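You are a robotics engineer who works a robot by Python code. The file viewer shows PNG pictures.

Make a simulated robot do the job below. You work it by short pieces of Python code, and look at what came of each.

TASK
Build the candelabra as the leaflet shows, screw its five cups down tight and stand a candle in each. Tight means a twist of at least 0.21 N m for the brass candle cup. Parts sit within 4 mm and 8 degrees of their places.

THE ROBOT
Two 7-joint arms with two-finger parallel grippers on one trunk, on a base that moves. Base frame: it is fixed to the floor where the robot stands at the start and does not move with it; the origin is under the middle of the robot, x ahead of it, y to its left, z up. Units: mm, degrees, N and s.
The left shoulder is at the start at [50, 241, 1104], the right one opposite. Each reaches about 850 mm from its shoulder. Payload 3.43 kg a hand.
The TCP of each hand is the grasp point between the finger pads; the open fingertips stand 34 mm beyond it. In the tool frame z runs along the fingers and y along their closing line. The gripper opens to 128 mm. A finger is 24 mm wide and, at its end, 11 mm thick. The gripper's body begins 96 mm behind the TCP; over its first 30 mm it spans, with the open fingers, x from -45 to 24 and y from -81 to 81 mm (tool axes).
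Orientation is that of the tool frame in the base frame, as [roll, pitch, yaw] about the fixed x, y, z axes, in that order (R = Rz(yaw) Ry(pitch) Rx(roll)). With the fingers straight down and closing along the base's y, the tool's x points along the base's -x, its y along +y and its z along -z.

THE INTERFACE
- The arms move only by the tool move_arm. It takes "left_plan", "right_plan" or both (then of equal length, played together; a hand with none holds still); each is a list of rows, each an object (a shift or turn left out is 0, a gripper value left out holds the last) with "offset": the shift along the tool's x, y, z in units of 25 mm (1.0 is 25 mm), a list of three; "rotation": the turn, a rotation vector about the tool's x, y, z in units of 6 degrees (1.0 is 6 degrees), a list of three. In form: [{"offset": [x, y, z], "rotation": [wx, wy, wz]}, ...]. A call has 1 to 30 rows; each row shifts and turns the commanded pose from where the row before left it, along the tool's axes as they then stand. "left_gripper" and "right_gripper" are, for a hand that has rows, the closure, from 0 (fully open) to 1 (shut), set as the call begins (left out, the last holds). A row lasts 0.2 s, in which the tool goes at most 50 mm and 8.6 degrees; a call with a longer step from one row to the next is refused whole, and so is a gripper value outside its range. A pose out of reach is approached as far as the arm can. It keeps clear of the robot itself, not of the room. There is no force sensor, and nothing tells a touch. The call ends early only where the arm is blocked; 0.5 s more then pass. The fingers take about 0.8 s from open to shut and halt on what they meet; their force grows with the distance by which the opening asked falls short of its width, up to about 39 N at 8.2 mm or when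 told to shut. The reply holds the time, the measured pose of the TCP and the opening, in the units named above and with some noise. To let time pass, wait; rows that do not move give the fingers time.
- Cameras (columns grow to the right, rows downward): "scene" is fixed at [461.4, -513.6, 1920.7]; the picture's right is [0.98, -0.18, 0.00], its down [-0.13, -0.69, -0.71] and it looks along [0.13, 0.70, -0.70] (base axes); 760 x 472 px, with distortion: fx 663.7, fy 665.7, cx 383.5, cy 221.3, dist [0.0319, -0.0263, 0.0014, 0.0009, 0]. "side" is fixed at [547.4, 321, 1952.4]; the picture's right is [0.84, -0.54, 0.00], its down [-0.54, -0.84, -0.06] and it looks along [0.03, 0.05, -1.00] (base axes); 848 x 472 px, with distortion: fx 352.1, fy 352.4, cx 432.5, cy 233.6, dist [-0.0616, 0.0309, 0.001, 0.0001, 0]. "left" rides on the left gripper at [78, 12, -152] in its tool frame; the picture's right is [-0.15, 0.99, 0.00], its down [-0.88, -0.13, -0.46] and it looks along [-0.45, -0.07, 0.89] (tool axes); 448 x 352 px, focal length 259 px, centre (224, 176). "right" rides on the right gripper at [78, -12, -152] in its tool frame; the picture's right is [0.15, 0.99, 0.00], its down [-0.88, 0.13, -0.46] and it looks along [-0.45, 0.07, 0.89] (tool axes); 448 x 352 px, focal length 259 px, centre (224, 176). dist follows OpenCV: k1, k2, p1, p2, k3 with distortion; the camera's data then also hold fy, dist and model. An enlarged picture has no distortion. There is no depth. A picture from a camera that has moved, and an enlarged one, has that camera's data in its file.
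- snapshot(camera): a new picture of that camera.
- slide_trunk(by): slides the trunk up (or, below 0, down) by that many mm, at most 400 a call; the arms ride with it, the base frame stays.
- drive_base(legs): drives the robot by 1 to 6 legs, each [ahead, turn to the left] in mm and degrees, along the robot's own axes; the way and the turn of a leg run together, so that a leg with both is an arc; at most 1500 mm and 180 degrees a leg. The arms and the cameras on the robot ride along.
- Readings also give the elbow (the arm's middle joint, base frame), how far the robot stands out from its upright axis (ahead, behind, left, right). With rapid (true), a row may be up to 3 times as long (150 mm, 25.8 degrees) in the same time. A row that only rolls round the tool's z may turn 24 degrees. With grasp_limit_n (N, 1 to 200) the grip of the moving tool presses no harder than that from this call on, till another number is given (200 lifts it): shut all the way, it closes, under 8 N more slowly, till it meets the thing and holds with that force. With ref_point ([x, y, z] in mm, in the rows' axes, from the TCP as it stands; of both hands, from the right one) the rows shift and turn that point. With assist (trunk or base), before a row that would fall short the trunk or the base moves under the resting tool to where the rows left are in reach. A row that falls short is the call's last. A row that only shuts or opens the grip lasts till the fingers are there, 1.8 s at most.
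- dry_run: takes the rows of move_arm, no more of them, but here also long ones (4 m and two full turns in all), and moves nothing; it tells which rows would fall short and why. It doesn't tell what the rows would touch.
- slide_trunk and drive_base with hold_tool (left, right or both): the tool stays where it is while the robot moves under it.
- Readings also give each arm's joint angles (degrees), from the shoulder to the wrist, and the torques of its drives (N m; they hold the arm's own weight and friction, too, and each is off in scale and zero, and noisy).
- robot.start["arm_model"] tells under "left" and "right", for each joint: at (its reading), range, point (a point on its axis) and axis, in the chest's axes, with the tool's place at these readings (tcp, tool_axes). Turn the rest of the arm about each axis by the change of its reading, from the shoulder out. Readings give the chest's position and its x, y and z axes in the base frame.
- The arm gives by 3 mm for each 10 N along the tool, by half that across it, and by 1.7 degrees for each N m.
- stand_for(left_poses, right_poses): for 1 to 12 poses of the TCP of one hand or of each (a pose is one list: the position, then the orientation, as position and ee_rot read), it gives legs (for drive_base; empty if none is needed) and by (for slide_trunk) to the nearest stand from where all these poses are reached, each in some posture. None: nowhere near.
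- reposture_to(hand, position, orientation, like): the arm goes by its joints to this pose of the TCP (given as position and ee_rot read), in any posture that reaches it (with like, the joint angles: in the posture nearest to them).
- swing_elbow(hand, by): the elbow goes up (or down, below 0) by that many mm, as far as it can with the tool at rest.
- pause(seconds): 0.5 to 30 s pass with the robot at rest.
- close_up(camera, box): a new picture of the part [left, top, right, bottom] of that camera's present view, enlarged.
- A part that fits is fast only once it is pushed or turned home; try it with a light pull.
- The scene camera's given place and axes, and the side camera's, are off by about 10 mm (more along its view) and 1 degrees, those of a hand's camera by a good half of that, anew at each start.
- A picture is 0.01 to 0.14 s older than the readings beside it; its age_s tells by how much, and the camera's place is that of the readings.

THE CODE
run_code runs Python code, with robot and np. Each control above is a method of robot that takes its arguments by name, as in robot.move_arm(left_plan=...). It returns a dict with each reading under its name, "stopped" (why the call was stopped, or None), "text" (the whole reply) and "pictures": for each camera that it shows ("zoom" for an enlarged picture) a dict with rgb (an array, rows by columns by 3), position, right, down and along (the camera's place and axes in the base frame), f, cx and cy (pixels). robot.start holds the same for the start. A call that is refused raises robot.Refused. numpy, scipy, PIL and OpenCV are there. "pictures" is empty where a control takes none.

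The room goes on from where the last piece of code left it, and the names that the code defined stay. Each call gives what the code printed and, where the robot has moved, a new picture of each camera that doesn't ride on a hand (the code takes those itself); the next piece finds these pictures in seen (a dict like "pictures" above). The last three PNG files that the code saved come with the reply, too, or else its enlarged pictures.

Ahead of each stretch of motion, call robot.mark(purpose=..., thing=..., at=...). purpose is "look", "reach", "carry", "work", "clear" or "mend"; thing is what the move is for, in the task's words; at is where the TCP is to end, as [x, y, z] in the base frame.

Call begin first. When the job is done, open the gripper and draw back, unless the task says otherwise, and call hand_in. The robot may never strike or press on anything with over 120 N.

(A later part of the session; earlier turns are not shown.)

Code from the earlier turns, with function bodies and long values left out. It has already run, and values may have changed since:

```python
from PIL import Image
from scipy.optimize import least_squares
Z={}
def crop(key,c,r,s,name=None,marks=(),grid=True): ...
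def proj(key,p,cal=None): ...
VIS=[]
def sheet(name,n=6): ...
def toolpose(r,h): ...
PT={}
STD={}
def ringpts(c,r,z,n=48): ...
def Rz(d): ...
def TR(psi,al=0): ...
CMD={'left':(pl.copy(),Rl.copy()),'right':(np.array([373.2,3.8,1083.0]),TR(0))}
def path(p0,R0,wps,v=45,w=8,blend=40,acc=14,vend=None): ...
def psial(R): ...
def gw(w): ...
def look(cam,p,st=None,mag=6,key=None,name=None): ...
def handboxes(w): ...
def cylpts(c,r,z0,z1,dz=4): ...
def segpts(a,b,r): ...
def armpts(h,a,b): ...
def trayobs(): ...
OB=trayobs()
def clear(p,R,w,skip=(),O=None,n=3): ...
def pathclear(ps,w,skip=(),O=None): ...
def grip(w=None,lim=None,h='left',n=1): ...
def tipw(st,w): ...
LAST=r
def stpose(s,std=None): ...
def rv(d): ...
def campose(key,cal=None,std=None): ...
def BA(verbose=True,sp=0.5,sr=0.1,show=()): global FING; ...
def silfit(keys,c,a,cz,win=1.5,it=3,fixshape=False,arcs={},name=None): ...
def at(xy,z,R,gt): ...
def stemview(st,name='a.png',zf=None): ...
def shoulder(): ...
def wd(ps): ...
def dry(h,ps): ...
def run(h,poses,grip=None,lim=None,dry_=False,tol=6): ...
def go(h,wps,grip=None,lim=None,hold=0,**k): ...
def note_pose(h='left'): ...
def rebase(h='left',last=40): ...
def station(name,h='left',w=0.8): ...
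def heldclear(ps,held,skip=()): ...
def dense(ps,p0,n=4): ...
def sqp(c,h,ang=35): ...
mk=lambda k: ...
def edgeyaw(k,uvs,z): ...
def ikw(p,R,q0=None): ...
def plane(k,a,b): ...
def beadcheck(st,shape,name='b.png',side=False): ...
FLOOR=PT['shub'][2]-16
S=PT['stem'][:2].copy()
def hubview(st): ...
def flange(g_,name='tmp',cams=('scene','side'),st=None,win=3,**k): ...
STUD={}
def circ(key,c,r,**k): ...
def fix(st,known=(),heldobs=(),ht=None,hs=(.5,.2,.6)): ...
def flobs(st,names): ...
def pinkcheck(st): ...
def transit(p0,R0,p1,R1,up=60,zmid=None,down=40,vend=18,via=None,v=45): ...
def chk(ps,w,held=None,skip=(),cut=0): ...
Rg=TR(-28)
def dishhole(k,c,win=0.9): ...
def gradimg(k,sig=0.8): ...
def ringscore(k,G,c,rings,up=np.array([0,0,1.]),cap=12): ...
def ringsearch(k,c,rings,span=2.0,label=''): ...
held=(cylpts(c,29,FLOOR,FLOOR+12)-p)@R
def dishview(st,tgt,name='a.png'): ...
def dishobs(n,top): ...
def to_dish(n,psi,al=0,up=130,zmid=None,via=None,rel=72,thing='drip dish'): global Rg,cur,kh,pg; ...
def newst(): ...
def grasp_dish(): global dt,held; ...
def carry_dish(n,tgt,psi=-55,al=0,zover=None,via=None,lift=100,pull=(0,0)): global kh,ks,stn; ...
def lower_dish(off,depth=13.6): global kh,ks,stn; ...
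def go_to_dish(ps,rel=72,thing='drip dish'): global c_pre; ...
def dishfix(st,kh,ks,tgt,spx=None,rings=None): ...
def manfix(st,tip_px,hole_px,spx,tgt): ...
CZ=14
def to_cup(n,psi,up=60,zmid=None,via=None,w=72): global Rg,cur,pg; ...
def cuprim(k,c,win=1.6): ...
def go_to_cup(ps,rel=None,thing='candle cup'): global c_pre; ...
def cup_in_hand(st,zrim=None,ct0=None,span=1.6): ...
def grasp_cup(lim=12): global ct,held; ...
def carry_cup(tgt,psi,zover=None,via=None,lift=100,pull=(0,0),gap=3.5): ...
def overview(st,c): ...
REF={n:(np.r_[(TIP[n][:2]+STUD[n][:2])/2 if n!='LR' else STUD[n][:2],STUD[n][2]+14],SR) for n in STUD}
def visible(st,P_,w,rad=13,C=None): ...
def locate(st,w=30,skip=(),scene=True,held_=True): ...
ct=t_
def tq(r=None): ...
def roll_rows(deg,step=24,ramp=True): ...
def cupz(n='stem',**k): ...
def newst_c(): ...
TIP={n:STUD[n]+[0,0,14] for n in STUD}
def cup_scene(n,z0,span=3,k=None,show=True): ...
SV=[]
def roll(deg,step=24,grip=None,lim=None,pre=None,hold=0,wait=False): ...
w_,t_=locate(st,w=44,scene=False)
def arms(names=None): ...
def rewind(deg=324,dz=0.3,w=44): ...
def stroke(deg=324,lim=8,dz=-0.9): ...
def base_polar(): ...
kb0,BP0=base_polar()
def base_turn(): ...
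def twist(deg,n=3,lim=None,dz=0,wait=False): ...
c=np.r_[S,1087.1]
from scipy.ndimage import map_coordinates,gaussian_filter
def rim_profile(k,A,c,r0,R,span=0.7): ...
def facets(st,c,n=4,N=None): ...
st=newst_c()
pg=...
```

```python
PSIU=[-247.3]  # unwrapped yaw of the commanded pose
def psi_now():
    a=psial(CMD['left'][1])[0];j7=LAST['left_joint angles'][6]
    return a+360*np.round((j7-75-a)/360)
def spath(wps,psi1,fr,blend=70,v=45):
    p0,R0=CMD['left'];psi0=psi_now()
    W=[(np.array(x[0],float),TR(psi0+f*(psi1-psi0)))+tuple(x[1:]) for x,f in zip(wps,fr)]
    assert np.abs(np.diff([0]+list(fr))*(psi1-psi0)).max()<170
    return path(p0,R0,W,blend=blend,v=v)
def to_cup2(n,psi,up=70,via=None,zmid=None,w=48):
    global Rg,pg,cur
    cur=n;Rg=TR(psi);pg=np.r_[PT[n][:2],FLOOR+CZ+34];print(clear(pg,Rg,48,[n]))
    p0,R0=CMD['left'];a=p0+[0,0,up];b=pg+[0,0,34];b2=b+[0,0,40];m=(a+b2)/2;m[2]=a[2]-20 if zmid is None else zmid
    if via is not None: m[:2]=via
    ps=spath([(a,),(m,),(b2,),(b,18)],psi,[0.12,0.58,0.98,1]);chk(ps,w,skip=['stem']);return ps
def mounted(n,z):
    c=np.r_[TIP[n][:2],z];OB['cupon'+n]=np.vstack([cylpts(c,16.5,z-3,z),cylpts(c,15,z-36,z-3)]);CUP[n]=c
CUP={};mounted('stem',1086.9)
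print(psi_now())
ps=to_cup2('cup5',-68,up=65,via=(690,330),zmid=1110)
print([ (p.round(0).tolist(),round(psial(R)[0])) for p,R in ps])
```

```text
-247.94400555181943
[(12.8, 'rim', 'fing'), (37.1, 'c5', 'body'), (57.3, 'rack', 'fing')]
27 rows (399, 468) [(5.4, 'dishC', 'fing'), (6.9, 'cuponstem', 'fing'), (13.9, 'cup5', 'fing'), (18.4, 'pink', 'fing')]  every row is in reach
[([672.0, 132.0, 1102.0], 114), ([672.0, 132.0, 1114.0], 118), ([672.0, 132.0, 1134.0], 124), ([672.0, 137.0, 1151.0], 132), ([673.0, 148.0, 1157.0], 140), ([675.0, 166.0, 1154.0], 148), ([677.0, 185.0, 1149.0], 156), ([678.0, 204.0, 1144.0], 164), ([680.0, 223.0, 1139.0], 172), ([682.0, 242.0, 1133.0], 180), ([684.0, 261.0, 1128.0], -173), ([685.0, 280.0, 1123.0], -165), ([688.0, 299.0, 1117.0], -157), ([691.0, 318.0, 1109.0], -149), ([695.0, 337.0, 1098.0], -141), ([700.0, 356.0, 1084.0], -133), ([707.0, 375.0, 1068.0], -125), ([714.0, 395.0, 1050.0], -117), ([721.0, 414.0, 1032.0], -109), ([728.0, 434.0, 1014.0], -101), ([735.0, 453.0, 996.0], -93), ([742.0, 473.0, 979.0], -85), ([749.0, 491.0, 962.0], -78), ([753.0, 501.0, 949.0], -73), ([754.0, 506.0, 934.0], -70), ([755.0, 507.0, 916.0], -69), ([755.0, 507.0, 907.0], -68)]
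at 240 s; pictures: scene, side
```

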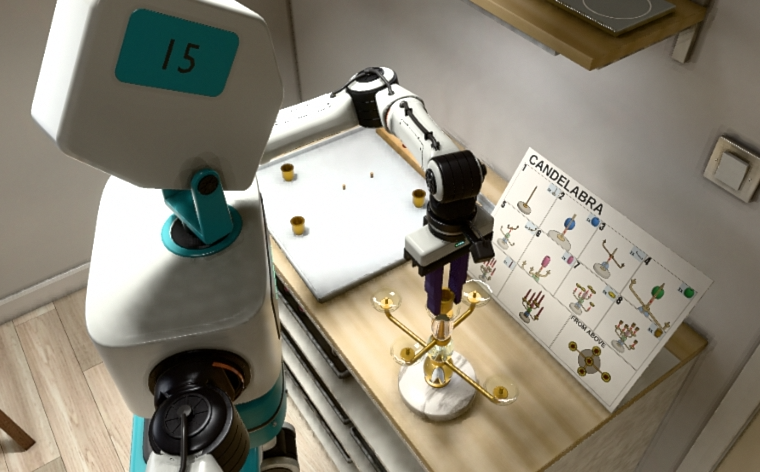

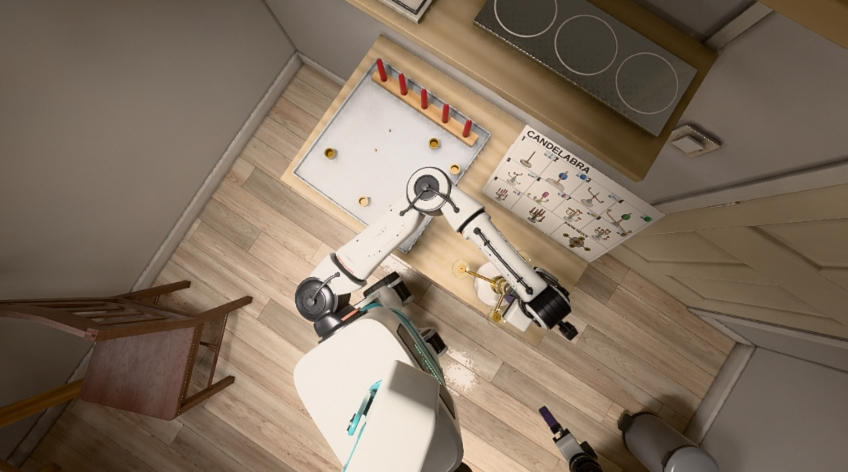

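```python
go_to_cup(ps,rel=48)
z=cup_scene('stem',1086.9,show=False);SV.clear();arms();base_turn()
```

```text
t 241.2 stop None p [ 670.8  131.  1098.7] psi/al [111.9  -0.   -0. ] err [-0.95 -1.38  1.05] [-0.   -0.02 -0.16] w 47.8
  q [99.1, 12.2, -79.7, 94.6, 100.0, -101.3, -165.1] tq [13.3, 0.59, 6.04, -0.56, -0.06, 0.0, -0.18] elbow [612.7, 420.0, 1269.5] chest [268.9, 126.2, 1219.7]
t 246.9 stop None p [753.2 507.7 905.9] psi/al [-68.   0.  -0.] err [-1.3   1.12 -1.36] [-0.  0.  0.] w 47.8
  q [89.4, 58.7, -102.3, 87.7, 90.2, -77.1, -40.2] tq [11.97, -0.02, 6.15, 0.15, -0.12, 0.02, -0.04] elbow [485.2, 626.0, 1211.8] chest [269.1, 125.5, 1215.4]
M65 rebase [-0.04  0.02 -0.03 -0.   -0.    0.  ] st-cmd [-1.02  0.51 -0.87]
cup found at [-0.7  0.1  0. ]
sc351 scene: rim z 1086.95 foot below tip 10.75 side -0.00
moved {'LL': [1.3, 1.1], 'LR': [-1.2, -0.7], 'SF': [1.2, -2.0], 'SN': [-0.8, 1.9]}
base turned 0.00 deg (corr 0.99)
at 247 s; pictures: scene, side, a.png
```

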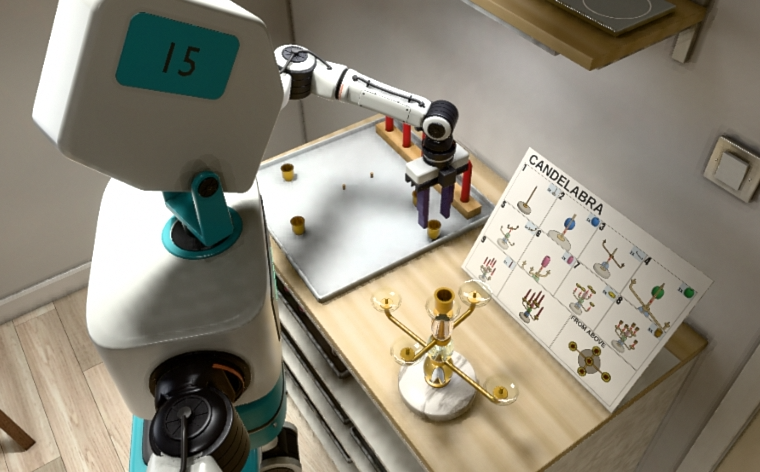

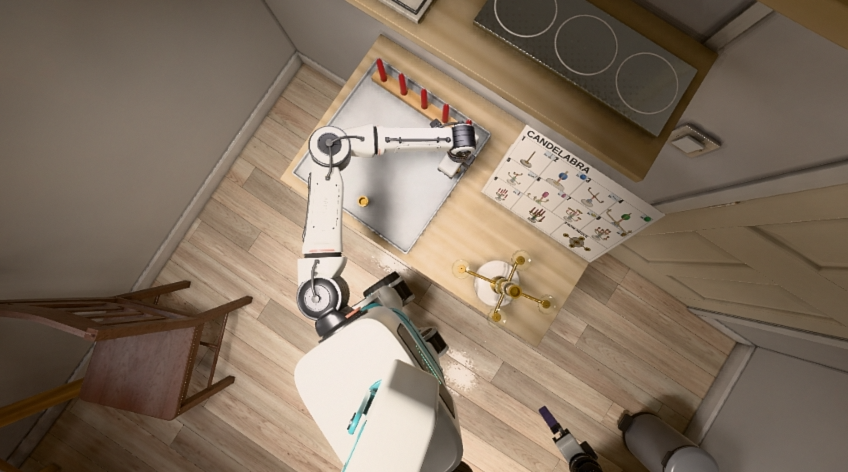

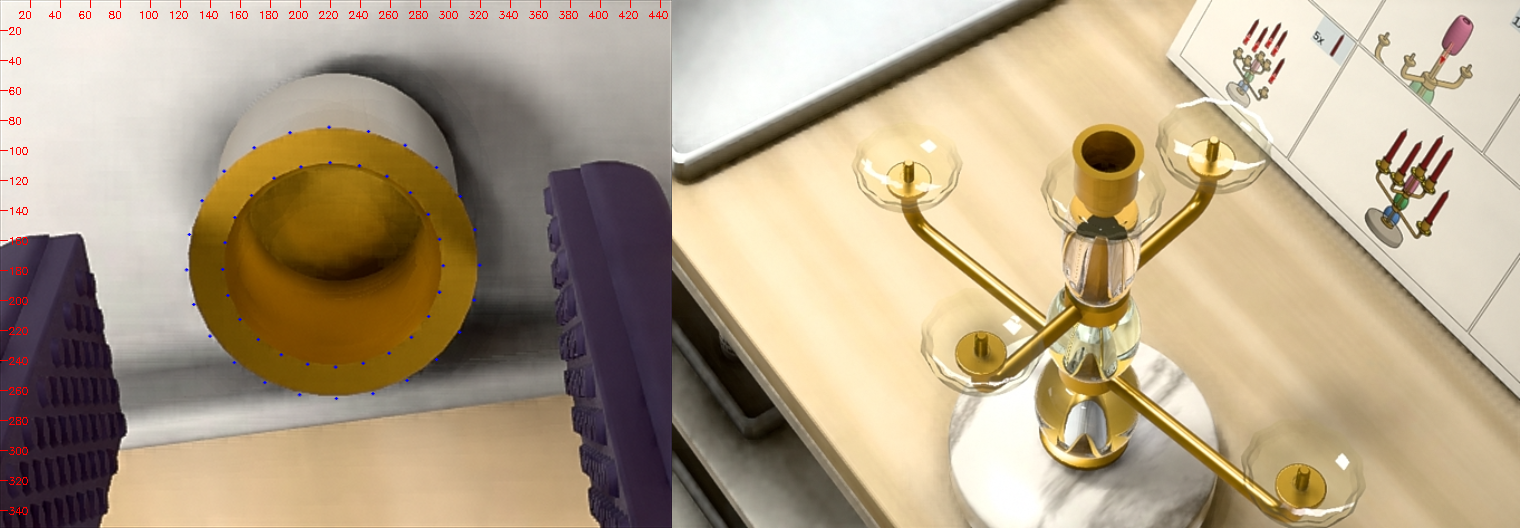

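```python
def radii(k,c,rs=(12.42,16.5),span=0.9,R=np.eye(3)):
    g=gaussian_filter(Z[k]['rgb'].astype(np.float32),(0.7,0.7,0));th=np.radians(np.arange(0,360,2));rr=np.arange(-span,span+1e-6,.02);out=[]
    for r0 in rs:
        P_=c+(r0+rr[:,None,None])*(np.cos(th)[None,:,None]*R[:,0]+np.sin(th)[None,:,None]*R[:,1])
        uv=np.array(proj(k,P_.reshape(-1,3)));V=np.stack([map_coordinates(g[...,j],[uv[:,1],uv[:,0]],order=1).reshape(len(rr),len(th)) for j in range(3)],-1)
        D=gaussian_filter(np.linalg.norm(np.gradient(V,axis=0),axis=2),(2,0));e=rr[D.argmax(0)]
        M=np.stack([np.ones_like(th),np.cos(th),np.sin(th)],1);x=least_squares(lambda x:(M@x-e)/.05,np.zeros(3),loss='cauchy').x;out.append((round(r0+x[0],2),x[1:].round(2).tolist()))
    return out
st='M65';k=look('left',PT['cup5'],st,mag=5);q=ringsearch(k,PT['cup5'],[(12.42,0),(16.5,0)]);print(q,radii(k,q))
q0=ringsearch('le239',np.r_[S,1090.1],[(12.42,0)]);print(radii('le239',q0))
ks=look('scene',CUP['stem']);print(radii(ks,CUP['stem']))
ks=look('scene',PT['cup2']);q2=ringsearch(ks,PT['cup2'],[(12.42,0),(16.5,0)]);print(q2-PT['cup2'],radii(ks,q2))
ks=look('scene',PT['cup5']);q2=ringsearch(ks,PT['cup5'],[(12.42,0),(16.5,0)]);print(q2-PT['cup5'],radii(ks,q2))
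sheet('a.png',4)
acc={n:[] for n in STUD}
for i in range(4):
    for n in STUD:
        P_,rings=REF[n];k=look('scene',P_);acc[n].append(ringsearch(k,P_,rings,span=3.5)-P_)
VIS.clear();print({n:(np.mean(v,0).round(2),np.std(v,0).round(2)) for n,v in acc.items()})
```

```text
[753.85 506.68 861.14] [(np.float64(12.22), [-0.07, 0.13]), (np.float64(16.26), [-0.05, 0.12])]
[(np.float64(12.35), [-0.0, -0.03]), (np.float64(16.44), [-0.0, -0.03])]
[(np.float64(12.31), [0.08, 0.04]), (np.float64(16.45), [0.08, -0.02])]
[0.1  0.25 0.  ] [(np.float64(12.36), [0.04, -0.1]), (np.float64(16.41), [-0.03, -0.07])]
[0.2 0.1 0. ] [(np.float64(12.31), [-0.08, -0.05]), (np.float64(16.37), [-0.07, -0.07])]
{'LL': (array([1.3 , 1.05, 0.  ]), array([0., 0., 0.])), 'LR': (array([-1.25, -0.75,  0.  ]), array([0., 0., 0.])), 'SF': (array([ 1.2, -2. ,  0. ]), array([0., 0., 0.])), 'SN': (array([-0.85,  1.9 ,  0.  ]), array([0., 0., 0.]))}
at 247 s; pictures: a.png
```

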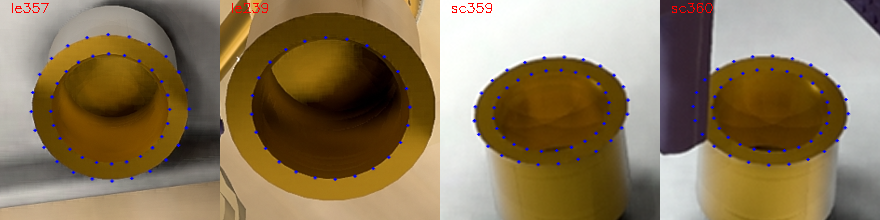

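```python
def rot_about(P_,a): 
    P_=np.array(P_,float);c=np.r_[S,0];return (P_-c)@Rz(a).T+c
for n,a in (('LL',-.75),('LR',-.75),('SF',-1.4),('SN',-1.4)):
    STUD[n]=rot_about(STUD[n],a);REF[n]=(rot_about(REF[n][0],a),REF[n][1]);TIP[n]=REF[n][0].copy();OB['dish'+n]=rot_about(OB['dish'+n],a)
OB['long']=rot_about(OB['long'],-.75);OB['short']=rot_about(OB['short'],-1.4)
RINGS=[(12.35,0),(16.44,0)];REF['stem']=(CUP['stem'].copy(),RINGS)
def cup_in_hand(st,zrim=None,ct0=None,span=2.0):
    p,R=stpose(st);g_=np.r_[p[:2],zrim] if ct0 is None else p+R@ct0
    kh=look('left',g_,st,mag=5);c=ringsearch(kh,g_,[(12.35,0)],span=span,label='cup');C=campose(kh)[0]
    (r1,e1),(r2,e2)=radii(kh,c);c=c+np.r_[e1,0];s=0.5*(12.35/r1+16.44/r2);c2=C+(c-C)*(1+0.6*(s-1))
    print('radii',r1,r2,'tool by reading',R.T@(c-p),'with size',R.T@(c2-p));return R.T@(c2-p),kh,c
def grasp_cup(lim=200,corr=(0,0)):
    global ct,held
    p0,R0=CMD['left'];q=np.r_[p0[:2]+c_pre[:2]+corr,pg[2]]
    go('left',[(q,Rg,12)])
    st=newst();ct,_,_=cup_in_hand(st,PT[cur][2]);print('before closing',ct)
    if abs(ct[0])>0.6:
        p0,R0=CMD['left'];go('left',[(p0+R0@[0.8*ct[0],0.5*ct[1],0],R0)])
    grip(lim=lim)
    st=newst();p,R=stpose(st);ct,kh,c=cup_in_hand(st,PT[cur][2]);print('ct',ct,'w',LAST['left_width'])
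    crop(kh,(224,176),(224,176),2,'a.png',marks=list(proj(kh,ringpts(c,12.35,c[2],24))));VIS.clear()
    OB.pop(cur);held=(cylpts(c,16.5,FLOOR,FLOOR+36)-p)@R
grasp_cup(lim=20,corr=(0.2,-0.5))
```

```text
t 248.3 stop None p [755.5 505.  872.9] psi/al [-68.1   0.1  -0. ] err [ 0.48 -0.67 -0.36] [-0.09 -0.04 -0.1 ] w 47.8
  q [86.8, 57.1, -104.8, 85.9, 89.5, -72.4, -40.1] tq [12.93, 0.4, 6.31, 0.39, -0.03, -0.14, -0.07] elbow [492.9, 622.5, 1198.6] chest [269.1, 125.6, 1215.0]
M66 rebase [ 0.    0.01 -0.   -0.   -0.   -0.01] st-cmd [-0.2  -0.49  0.04]
radii 12.4 16.51 tool by reading [ 0.8   0.65 12.16] with size [ 1.    0.69 11.74]
before closing [ 1.    0.69 11.74]
t 248.8 stop None p [754.2 505.9 873. ] psi/al [-68.    0.1   0.1] err [-0.84 -0.65 -0.26] [-0.06 -0.13  0.01] w 47.8
  q [86.7, 57.1, -104.8, 85.8, 89.5, -72.3, -40.3] tq [12.3, 0.31, 6.13, -0.04, 0.0, -0.01, -0.16] elbow [490.4, 624.1, 1199.4] chest [269.0, 125.5, 1215.1]
t 250.2 stop None p [754.3 506.  873. ] psi/al [-68.    0.1   0.1] err [-0.74 -0.55 -0.26] [-0.06 -0.13  0.01] w 29.2
  q [86.7, 57.1, -104.8, 85.8, 89.4, -72.2, -40.2] tq [12.53, 0.16, 5.8, 0.08, 0.05, -0.07, -0.09] elbow [490.4, 624.1, 1199.4] chest [269.0, 125.5, 1215.1]
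M67 rebase [ 0.06  0.04 -0.05  0.   -0.01 -0.  ] st-cmd [-0.1  -0.15 -0.69]
radii 12.35 16.41 tool by reading [ 0.55 -0.03 11.38] with size [ 0.51 -0.04 11.47]
ct [ 0.51 -0.04 11.47] w 29.2
at 250 s; pictures: scene, side, a.png
```

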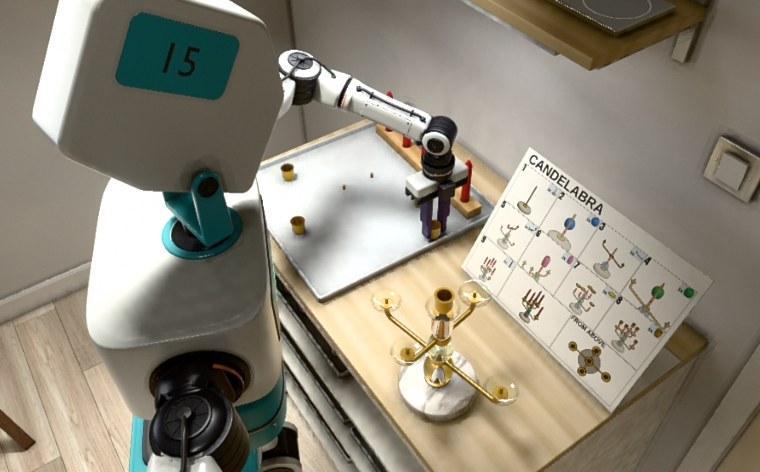

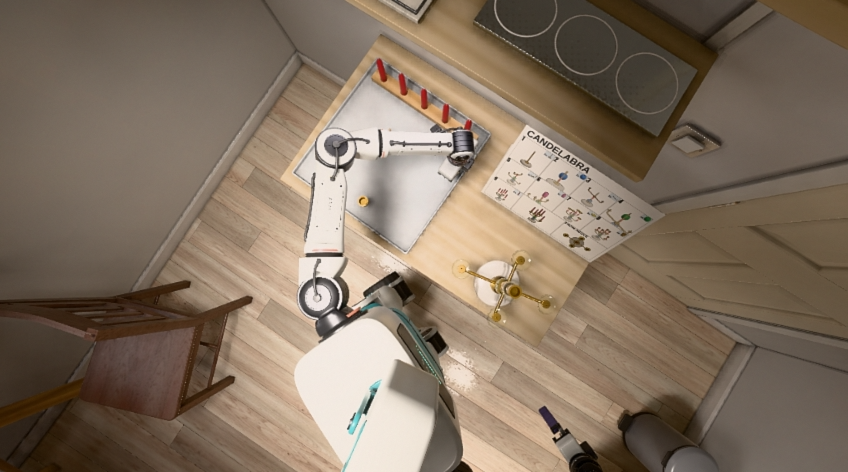

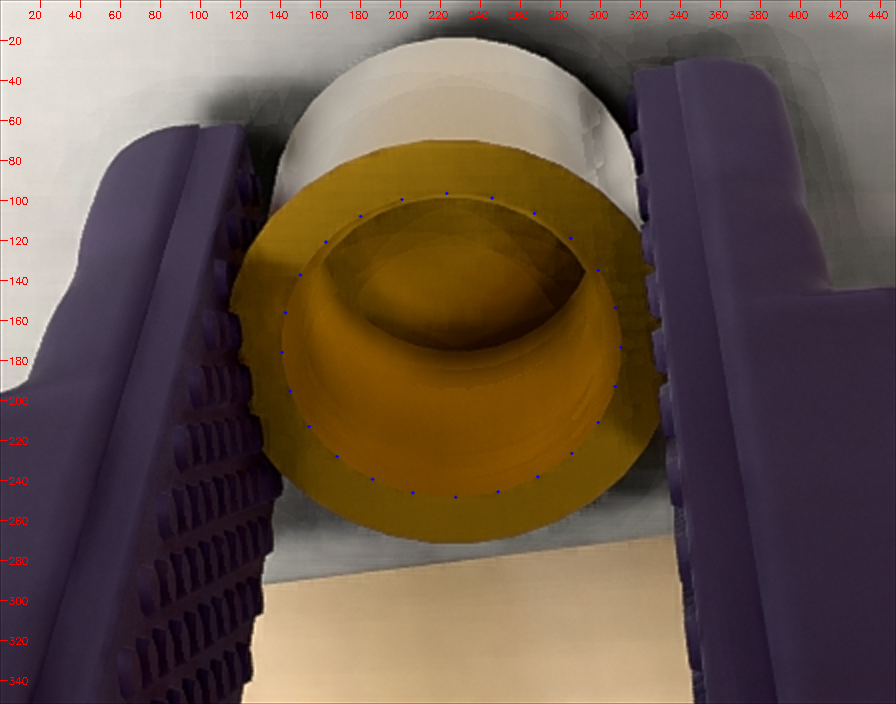

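```python
def locate(st,w=30,skip=(),scene=True):
    STD[st]=np.zeros(6);p,R=stpose(st);c=p+R@ct;kn=[]
    for n,(P_,rings) in REF.items():
        if n in skip or not visible(st,P_+[0,0,rings[-1][1]],w,rings[-1][0]+1): continue
        k=look('left',P_,st);q=ringsearch(k,P_,rings,span=2.8,label=n);kn.append((k,proj(k,q),P_,.2))
    kh=look('left',c,st,mag=5);q=ringsearch(kh,c,[(12.35,0)],span=2.0,label='cup');ho=[(kh,proj(kh,q),.1)]
    if scene:
        ks=look('scene',c);q=ringsearch(ks,c,RINGS,span=3,label='cup');ho.append((ks,proj(ks,q),.25))
    w_,t_=fix(st,kn,ho,ct,hs=(.4,.3,.5));sheet('b.png',max(2,len(VIS)));print('cup rim at',w_,'tool',t_);return w_,t_
def carry_cup2(n,psi,zover,via=None,lift=90,pull=(0,0),gap=3.5,zmid=None,fr=(0.08,0.6,0.97,1,1),go_=True):
    global tgtn
    tgtn=n;tgt=TIP[n];Rp=TR(psi);p0,R0=CMD['left'];ph=at(tgt,tgt[2]+gap+36,Rp,ct)
    m=np.r_[(p0[:2]+ph[:2])/2 if via is None else via,zover if zmid is None else zmid]
    ps=spath([(p0+[*pull,lift],),(m,),(np.r_[ph[:2],zover],),(ph+[0,0,16],),(ph,8)],psi,fr,blend=60);ps+=[ps[-1]];chk(ps,31,held,cut=4)
    d=dense(ps,CMD['left']);assert pathclear(d,31)[0][0]>4 and heldclear(d[:-18],held)[0][0]>3
    if not go_: print([(p.round(0).tolist(),round(psial(R)[0])) for p,R in ps]);return
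    robot.mark(purpose='carry',thing='candle cup',at=(ph-[0,0,gap+7]).tolist())
    run('left',ps)
carry_cup2('LR',88,1105,via=(760,260),go_=False)
for ps_ in range(88,-250,-30):
    p=np.r_[TIP['LR'][:2],TIP['LR'][2]-11+36+12];print(ps_,clear(p,TR(ps_),44))
```

```text
27 rows (447, 557) [(13.0, 'rim', 'fing'), (19.0, 'dishLR', 'fing'), (19.8, 'long', 'fing'), (25.1, 'dishC', 'fing')] [(9.0, 'rim'), (30.1, 'short'), (32.1, 'long'), (32.4, 'dishLR')] every row is in reach
[([755.0, 507.0, 882.0], -67), ([755.0, 507.0, 904.0], -64), ([755.0, 504.0, 939.0], -59), ([755.0, 489.0, 968.0], -51), ([756.0, 470.0, 984.0], -43), ([756.0, 446.0, 998.0], -36), ([757.0, 422.0, 1012.0], -28), ([757.0, 399.0, 1025.0], -20), ([758.0, 375.0, 1039.0], -12), ([758.0, 351.0, 1053.0], -4), ([759.0, 327.0, 1066.0], 3), ([759.0, 303.0, 1080.0], 11), ([759.0, 279.0, 1091.0], 19), ([759.0, 253.0, 1099.0], 27), ([757.0, 222.0, 1104.0], 35), ([756.0, 191.0, 1105.0], 43), ([753.0, 159.0, 1105.0], 50), ([751.0, 127.0, 1105.0], 58), ([749.0, 96.0, 1105.0], 66), ([747.0, 64.0, 1105.0], 74), ([746.0, 38.0, 1099.0], 82), ([745.0, 26.0, 1069.0], 86), ([745.0, 26.0, 1043.0], 87), ([745.0, 26.0, 1031.0], 88), ([745.0, 26.0, 1023.0], 88), ([745.0, 26.0, 1017.0], 88), ([745.0, 26.0, 1017.0], 88)]
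88 [(5.0, 'dishLR', 'fing'), (17.4, 'long', 'fing'), (64.9, 'dishC', 'body')]
58 [(5.0, 'dishLR', 'fing'), (17.7, 'long', 'fing'), (41.6, 'cuponstem', 'body')]
28 [(5.0, 'dishLR', 'fing'), (17.4, 'long', 'fing'), (44.1, 'cuponstem', 'body')]
-2 [(5.0, 'dishLR', 'fing'), (17.2, 'long', 'fing'), (48.4, 'cuponstem', 'body')]
-32 [(5.0, 'dishLR', 'fing'), (17.1, 'long', 'fing'), (66.7, 'cuponstem', 'cam')]
-62 [(5.0, 'dishLR', 'fing'), (17.2, 'long', 'fing'), (67.1, 'cuponstem', 'cam')]
-92 [(5.0, 'dishLR', 'fing'), (17.4, 'long', 'fing'), (64.9, 'dishC', 'body')]
-122 [(5.0, 'dishLR', 'fing'), (17.7, 'long', 'fing'), (41.6, 'cuponstem', 'body')]
-152 [(5.0, 'dishLR', 'fing'), (17.4, 'long', 'fing'), (44.1, 'cuponstem', 'body')]
-182 [(5.0, 'dishLR', 'fing'), (17.2, 'long', 'fing'), (48.4, 'cuponstem', 'body')]
-212 [(5.0, 'dishLR', 'fing'), (17.1, 'long', 'fing'), (64.9, 'dishC', 'box')]
-242 [(5.0, 'dishLR', 'fing'), (17.2, 'long', 'fing'), (67.6, 'dishC', 'box')]
at 250 s; pictures: scene, side
```

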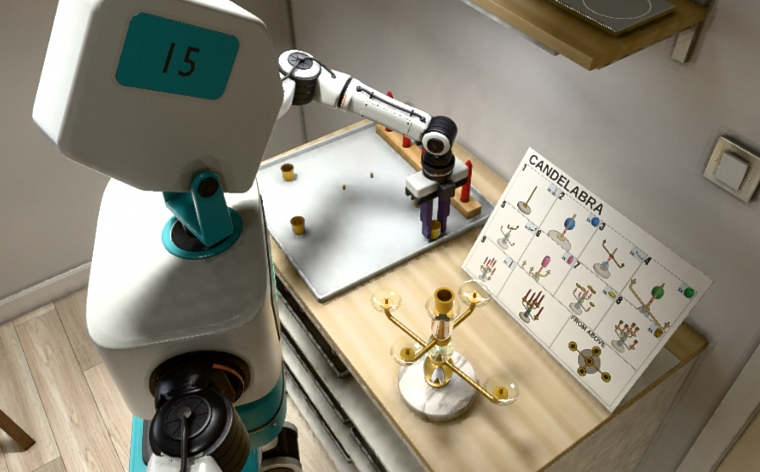

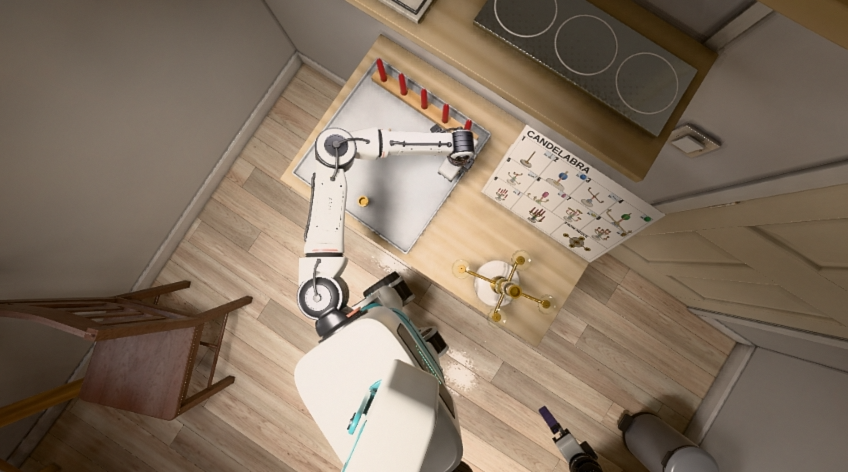

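```python
carry_cup2('LR',88,1105,via=(760,260))
def hover():
    global w_,t_,st
    st=newst();w_,t_=locate(st,skip=[tgtn]);print('foot above tip %.2f'%(w_[2]-36-TIP[tgtn][2]),'off',w_[:2]-TIP[tgtn][:2]);overview(st,w_)
hover()
```

```text
27 rows (447, 557) [(13.0, 'rim', 'fing'), (19.0, 'dishLR', 'fing'), (19.8, 'long', 'fing'), (25.1, 'dishC', 'fing')] [(9.0, 'rim'), (30.1, 'short'), (32.1, 'long'), (32.4, 'dishLR')] every row is in reach
t 255.9 stop None p [ 744.5   24.7 1016.9] psi/al [87.9 -0.2 -0.3] err [-0.32 -0.87  0.27] [-0.21 -0.29 -0.1 ] w 29.2
  q [103.5, -11.8, -104.0, 58.8, 109.9, -82.8, 154.5] tq [14.57, 1.8, 4.98, -2.15, -0.04, 0.06, -0.17] elbow [607.4, 293.6, 1282.0] chest [267.9, 126.1, 1217.9]
M68 rebase [-0.02 -0.01  0.12 -0.01 -0.   -0.01] st-cmd [-0.25 -0.36 -0.03]
fix [-0.55 -0.54 -0.05  0.    0.02 -0.01] res [[0.01, 0.02], [0.0, -0.01], [0.01, -0.06]]
cup rim at [ 744.06   24.16 1005.19] tool [ 0.47 -0.04 11.47]
foot above tip 3.53 off [-0.78 -0.9 ]
at 256 s; pictures: scene, side, b.png, a.png
```

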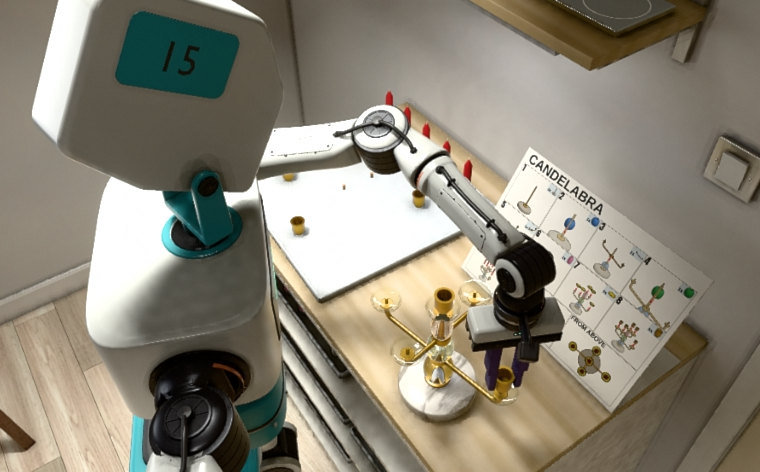

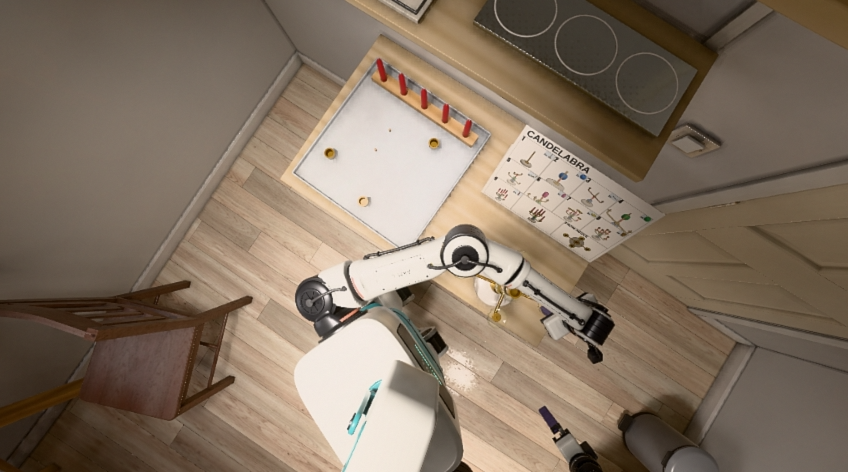

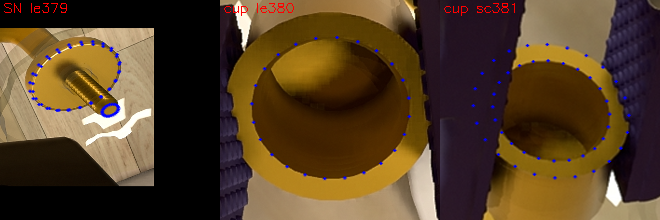

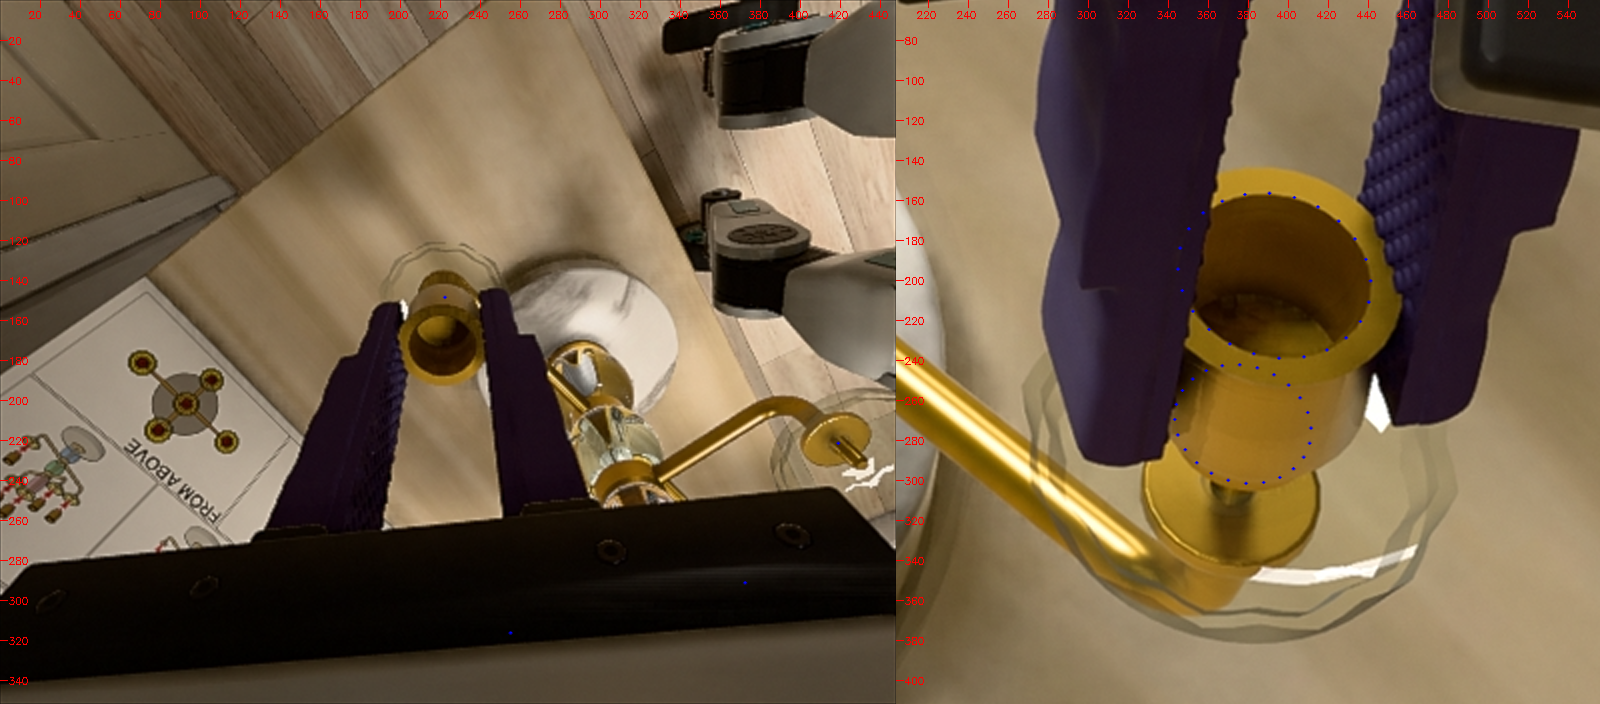

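```python
def enter(depth=2.5,g=0.9):
    global w_,t_,st
    p0,R0=CMD['left'];d=g*(TIP[tgtn][:2]-w_[:2]);h=w_[2]-36-TIP[tgtn][2]
    go('left',[(p0+[*d,-min(1.5,h-1.5)],R0,5),(p0+[*d,-h-depth],R0,5)],hold=1,blend=1)
    st=newst_c();w_,t_=locate(st,skip=[tgtn]);print('foot below tip %.2f'%(TIP[tgtn][2]-w_[2]+36),'off',w_[:2]-TIP[tgtn][:2])
enter()
```

```text
t 256.6 stop None p [ 745.1   27.2 1012.1] psi/al [87.9 -0.2 -0.3] err [-0.41  0.84  1.38] [-0.2  -0.29 -0.09] w 29.2
  q [103.0, -11.7, -104.2, 59.0, 109.6, -82.4, 154.6] tq [14.55, 1.31, 5.11, -1.91, -0.04, 0.05, -0.12] elbow [604.2, 293.3, 1277.3] chest [267.9, 126.2, 1217.9]
M69 st-cmd [-0.5   0.67  0.88]
fix [-0.68 -1.65  0.04  0.01  0.01  0.03] res [[0.04, -0.01], [-0.01, -0.01], [-0.03, -0.06]]
cup rim at [ 744.4    24.88 1000.19] tool [ 0.48 -0.04 11.45]
foot below tip 1.48 off [-0.44 -0.18]
at 257 s; pictures: scene, side, b.png
```

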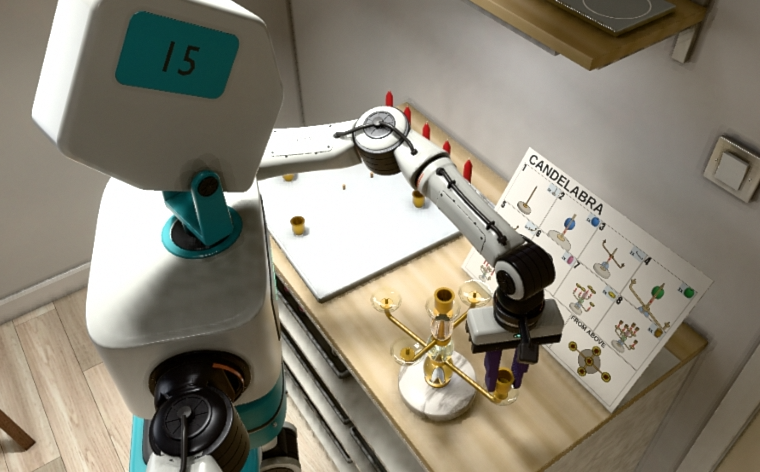

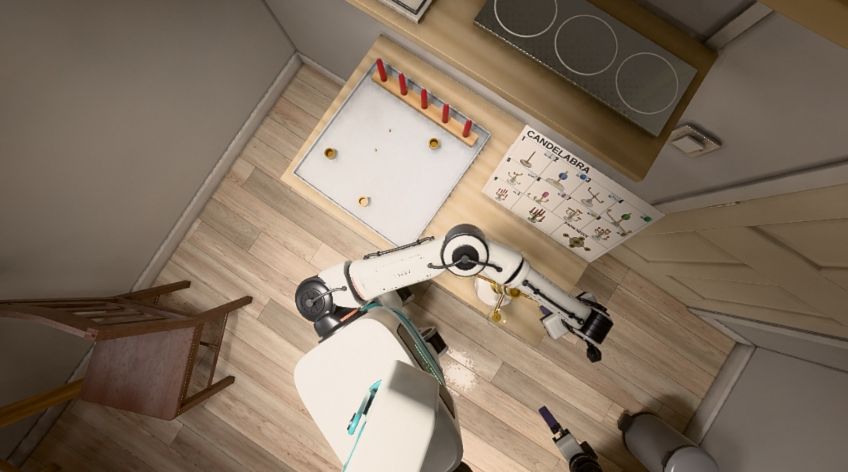

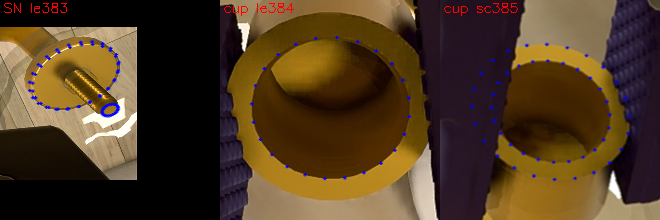

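```python
def sink(dz,g=0.7):
    global w_,t_,st
    p0,R0=CMD['left'];d=g*(TIP[tgtn][:2]-w_[:2])
    go('left',[(p0+[*d,-dz],R0,5)],hold=1)
    st=newst_c();w_,t_=locate(st,skip=[tgtn]);print('foot below tip %.2f'%(TIP[tgtn][2]-w_[2]+36),'off',w_[:2]-TIP[tgtn][:2])
sink(3)
```

```text
t 257.2 stop None p [ 745.7   25.3 1009.4] psi/al [87.9 -0.2 -0.3] err [-0.11 -1.19  1.68] [-0.2  -0.29 -0.09] w 29.2
  q [102.7, -11.7, -104.4, 59.0, 109.4, -82.1, 154.6] tq [14.68, 1.14, 5.07, -1.56, 0.0, 0.02, -0.06] elbow [609.3, 294.2, 1277.8] chest [268.0, 126.2, 1217.9]
M70 st-cmd [-0.32 -0.08  0.46]
fix [-0.66 -0.65 -0.57 -0.    0.   -0.  ] res [[0.0, -0.01], [0.03, -0.06]]
cup rim at [744.91  25.27 996.13] tool [ 0.46 -0.03 11.48]
foot below tip 5.53 off [0.07 0.22]
at 257 s; pictures: scene, side, b.png
```

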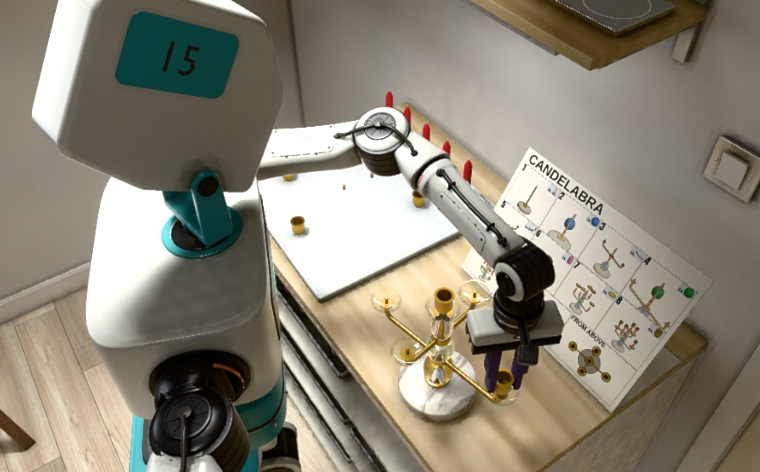

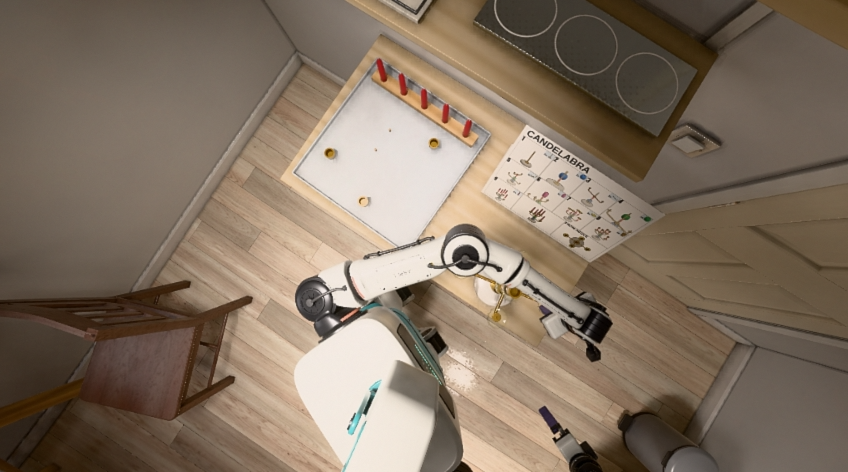

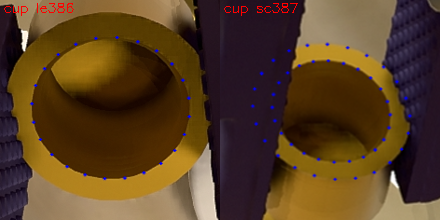

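```python
def first_stroke(deg=326):
    global turned
    p0,R0=CMD['left'];d=(R0@np.r_[t_[:2],0])[:2]+0.7*(TIP[tgtn][:2]-w_[:2]);dz=-(7.0+1.3-(TIP[tgtn][2]-w_[2]+36))
    robot.mark(purpose='work',thing='candle cup',at=(p0+[*d,dz]).tolist())
    p,R=CMD['left']
    roll(deg,pre=([*d,dz],4));turned=deg
def others(): return [n for n in STUD if n not in CUP and n!=tgtn]
def moved():
    out={}
    for n in REF:
        if n==tgtn and n not in CUP: continue
        P_,rings=REF[n];k=look('scene',P_);q=ringsearch(k,P_,rings,span=3,label=n);out[n]=(q-P_)[:2].round(1).tolist()
    VIS.clear();print('moved',out);return out
moved()
first_stroke();cup_scene(tgtn,TIP[tgtn][2]+28);moved()
```

```text
moved {'LL': [0.2, 0.4], 'SF': [-0.0, -0.3], 'SN': [0.0, -0.2], 'stem': [0.2, 0.0]}
t 260.6 stop None p [ 745.7   26.2 1005.7] psi/al [122.1   0.2   0.1] err [-0.09  0.33  0.75] [0.13 0.19 0.11] w 29.2
  q [93.6, -10.8, -91.6, 58.4, 94.4, -90.0, -169.9] tq [15.38, -0.85, 6.09, -0.42, 0.0, 0.25, -0.14] elbow [614.9, 296.4, 1241.4] chest [268.5, 127.6, 1221.3]
  rows 15 took 3.4
sc392 scene: rim z 994.01 foot below tip 7.65 side 0.10
moved {'LL': [0.4, -0.2], 'SF': [-0.0, -0.3], 'SN': [0.0, -0.3], 'stem': [0.1, -0.1]}
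at 261 s; pictures: scene, side, a.png
```

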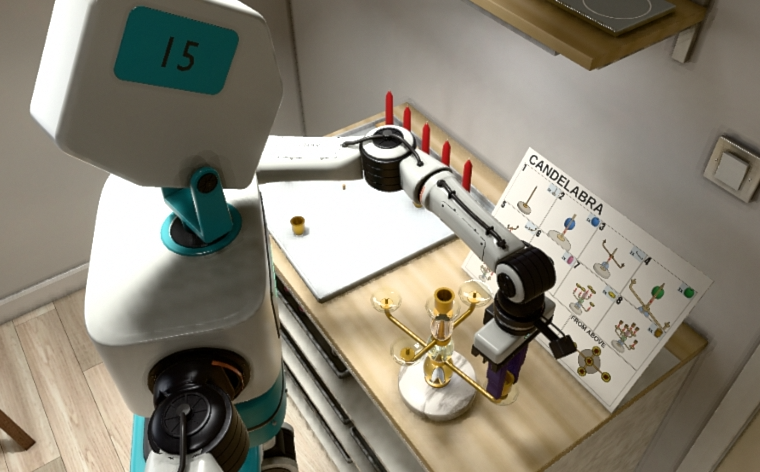

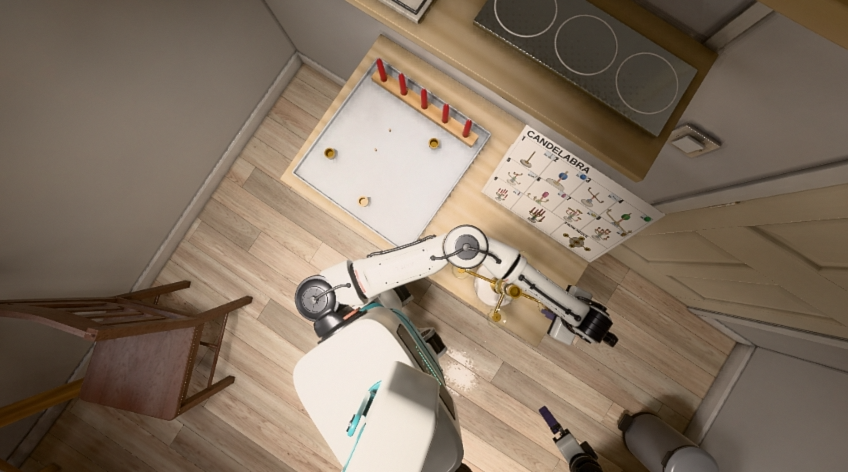

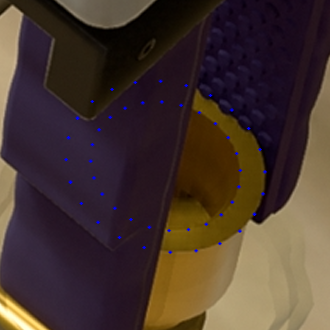

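```python
import io,contextlib
def quiet(f,*a,**k):
    b=io.StringIO()
    try:
        with contextlib.redirect_stdout(b): r=f(*a,**k)
    except Exception as e:
        print(b.getvalue());raise
    return r
def brief(tag): 
    p,R=toolpose(LAST,'left');print(tag,'t',LAST['t'],'err',(p-CMD['left'][0]).round(1),'j7',LAST['left_joint angles'][6],'tq7',tq()[6],'w',LAST['left_width'],'elbow z',LAST['left_elbow'][2])
def depth(d0,show=False): return TIP[tgtn][2]+36-quiet(cup_scene,tgtn,TIP[tgtn][2]+36-d0,span=1.5,show=show)
def run_down(n=3,deg=324,d0=7.65,w=44):
    global turned,dep
    robot.mark(purpose='work',thing='candle cup',at=(CMD['left'][0]+[0,0,-0.6*n]).tolist());dep=d0;SV.clear()
    for i in range(n):
        quiet(roll,-deg,grip=gw(w),wait=True,pre=([0,0,0.3],-8));brief('back');d1=depth(dep)
        quiet(roll,deg,grip=gw(26.5),lim=200,wait=True,pre=([0,0,-0.9],8));turned+=deg;brief('turn');dep=depth(d1+.9,show=i==n-1)
        m=quiet(moved);mx=max(np.hypot(*v) for v in m.values());print('  depth %.2f -> %.2f, turned %d, others moved %.1f'%(d1,dep,turned,mx))
        if not 0.45<dep-d1<1.4 or mx>1.5 or tq()[6]<-0.33: print('CHECK',m);Image.fromarray(np.hstack(SV[-5:])).save('a.png') if SV else None;break
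run_down()
```

```text
back t 264.7 err [ 0.8 -0.1 -0.1] j7 153.2 tq7 -0.12 w 44.4 elbow z 1269.6
turn t 268.8 err [0.1 0.1 0.6] j7 -170.0 tq7 -0.17 w 30.1 elbow z 1237.7
  depth 7.35 -> 8.50, turned 650, others moved 0.4
back t 273.1 err [-0.4  1.6  1.6] j7 153.8 tq7 -0.16 w 44.1 elbow z 1271.2
turn t 278.1 err [-0.5  0.1 -0.9] j7 -169.6 tq7 -0.11 w 30.4 elbow z 1239.6
  depth 8.30 -> 8.95, turned 974, others moved 0.3
back t 282.2 err [0.6 0.5 0.4] j7 153.3 tq7 -0.15 w 44.4 elbow z 1265.1
turn t 286.2 err [ 0.2 -0.5  0. ] j7 -170.0 tq7 -0.14 w 30.2 elbow z 1236.4
  depth 9.00 -> 9.95, turned 1298, others moved 0.4
at 286 s; pictures: scene, side, a.png
```

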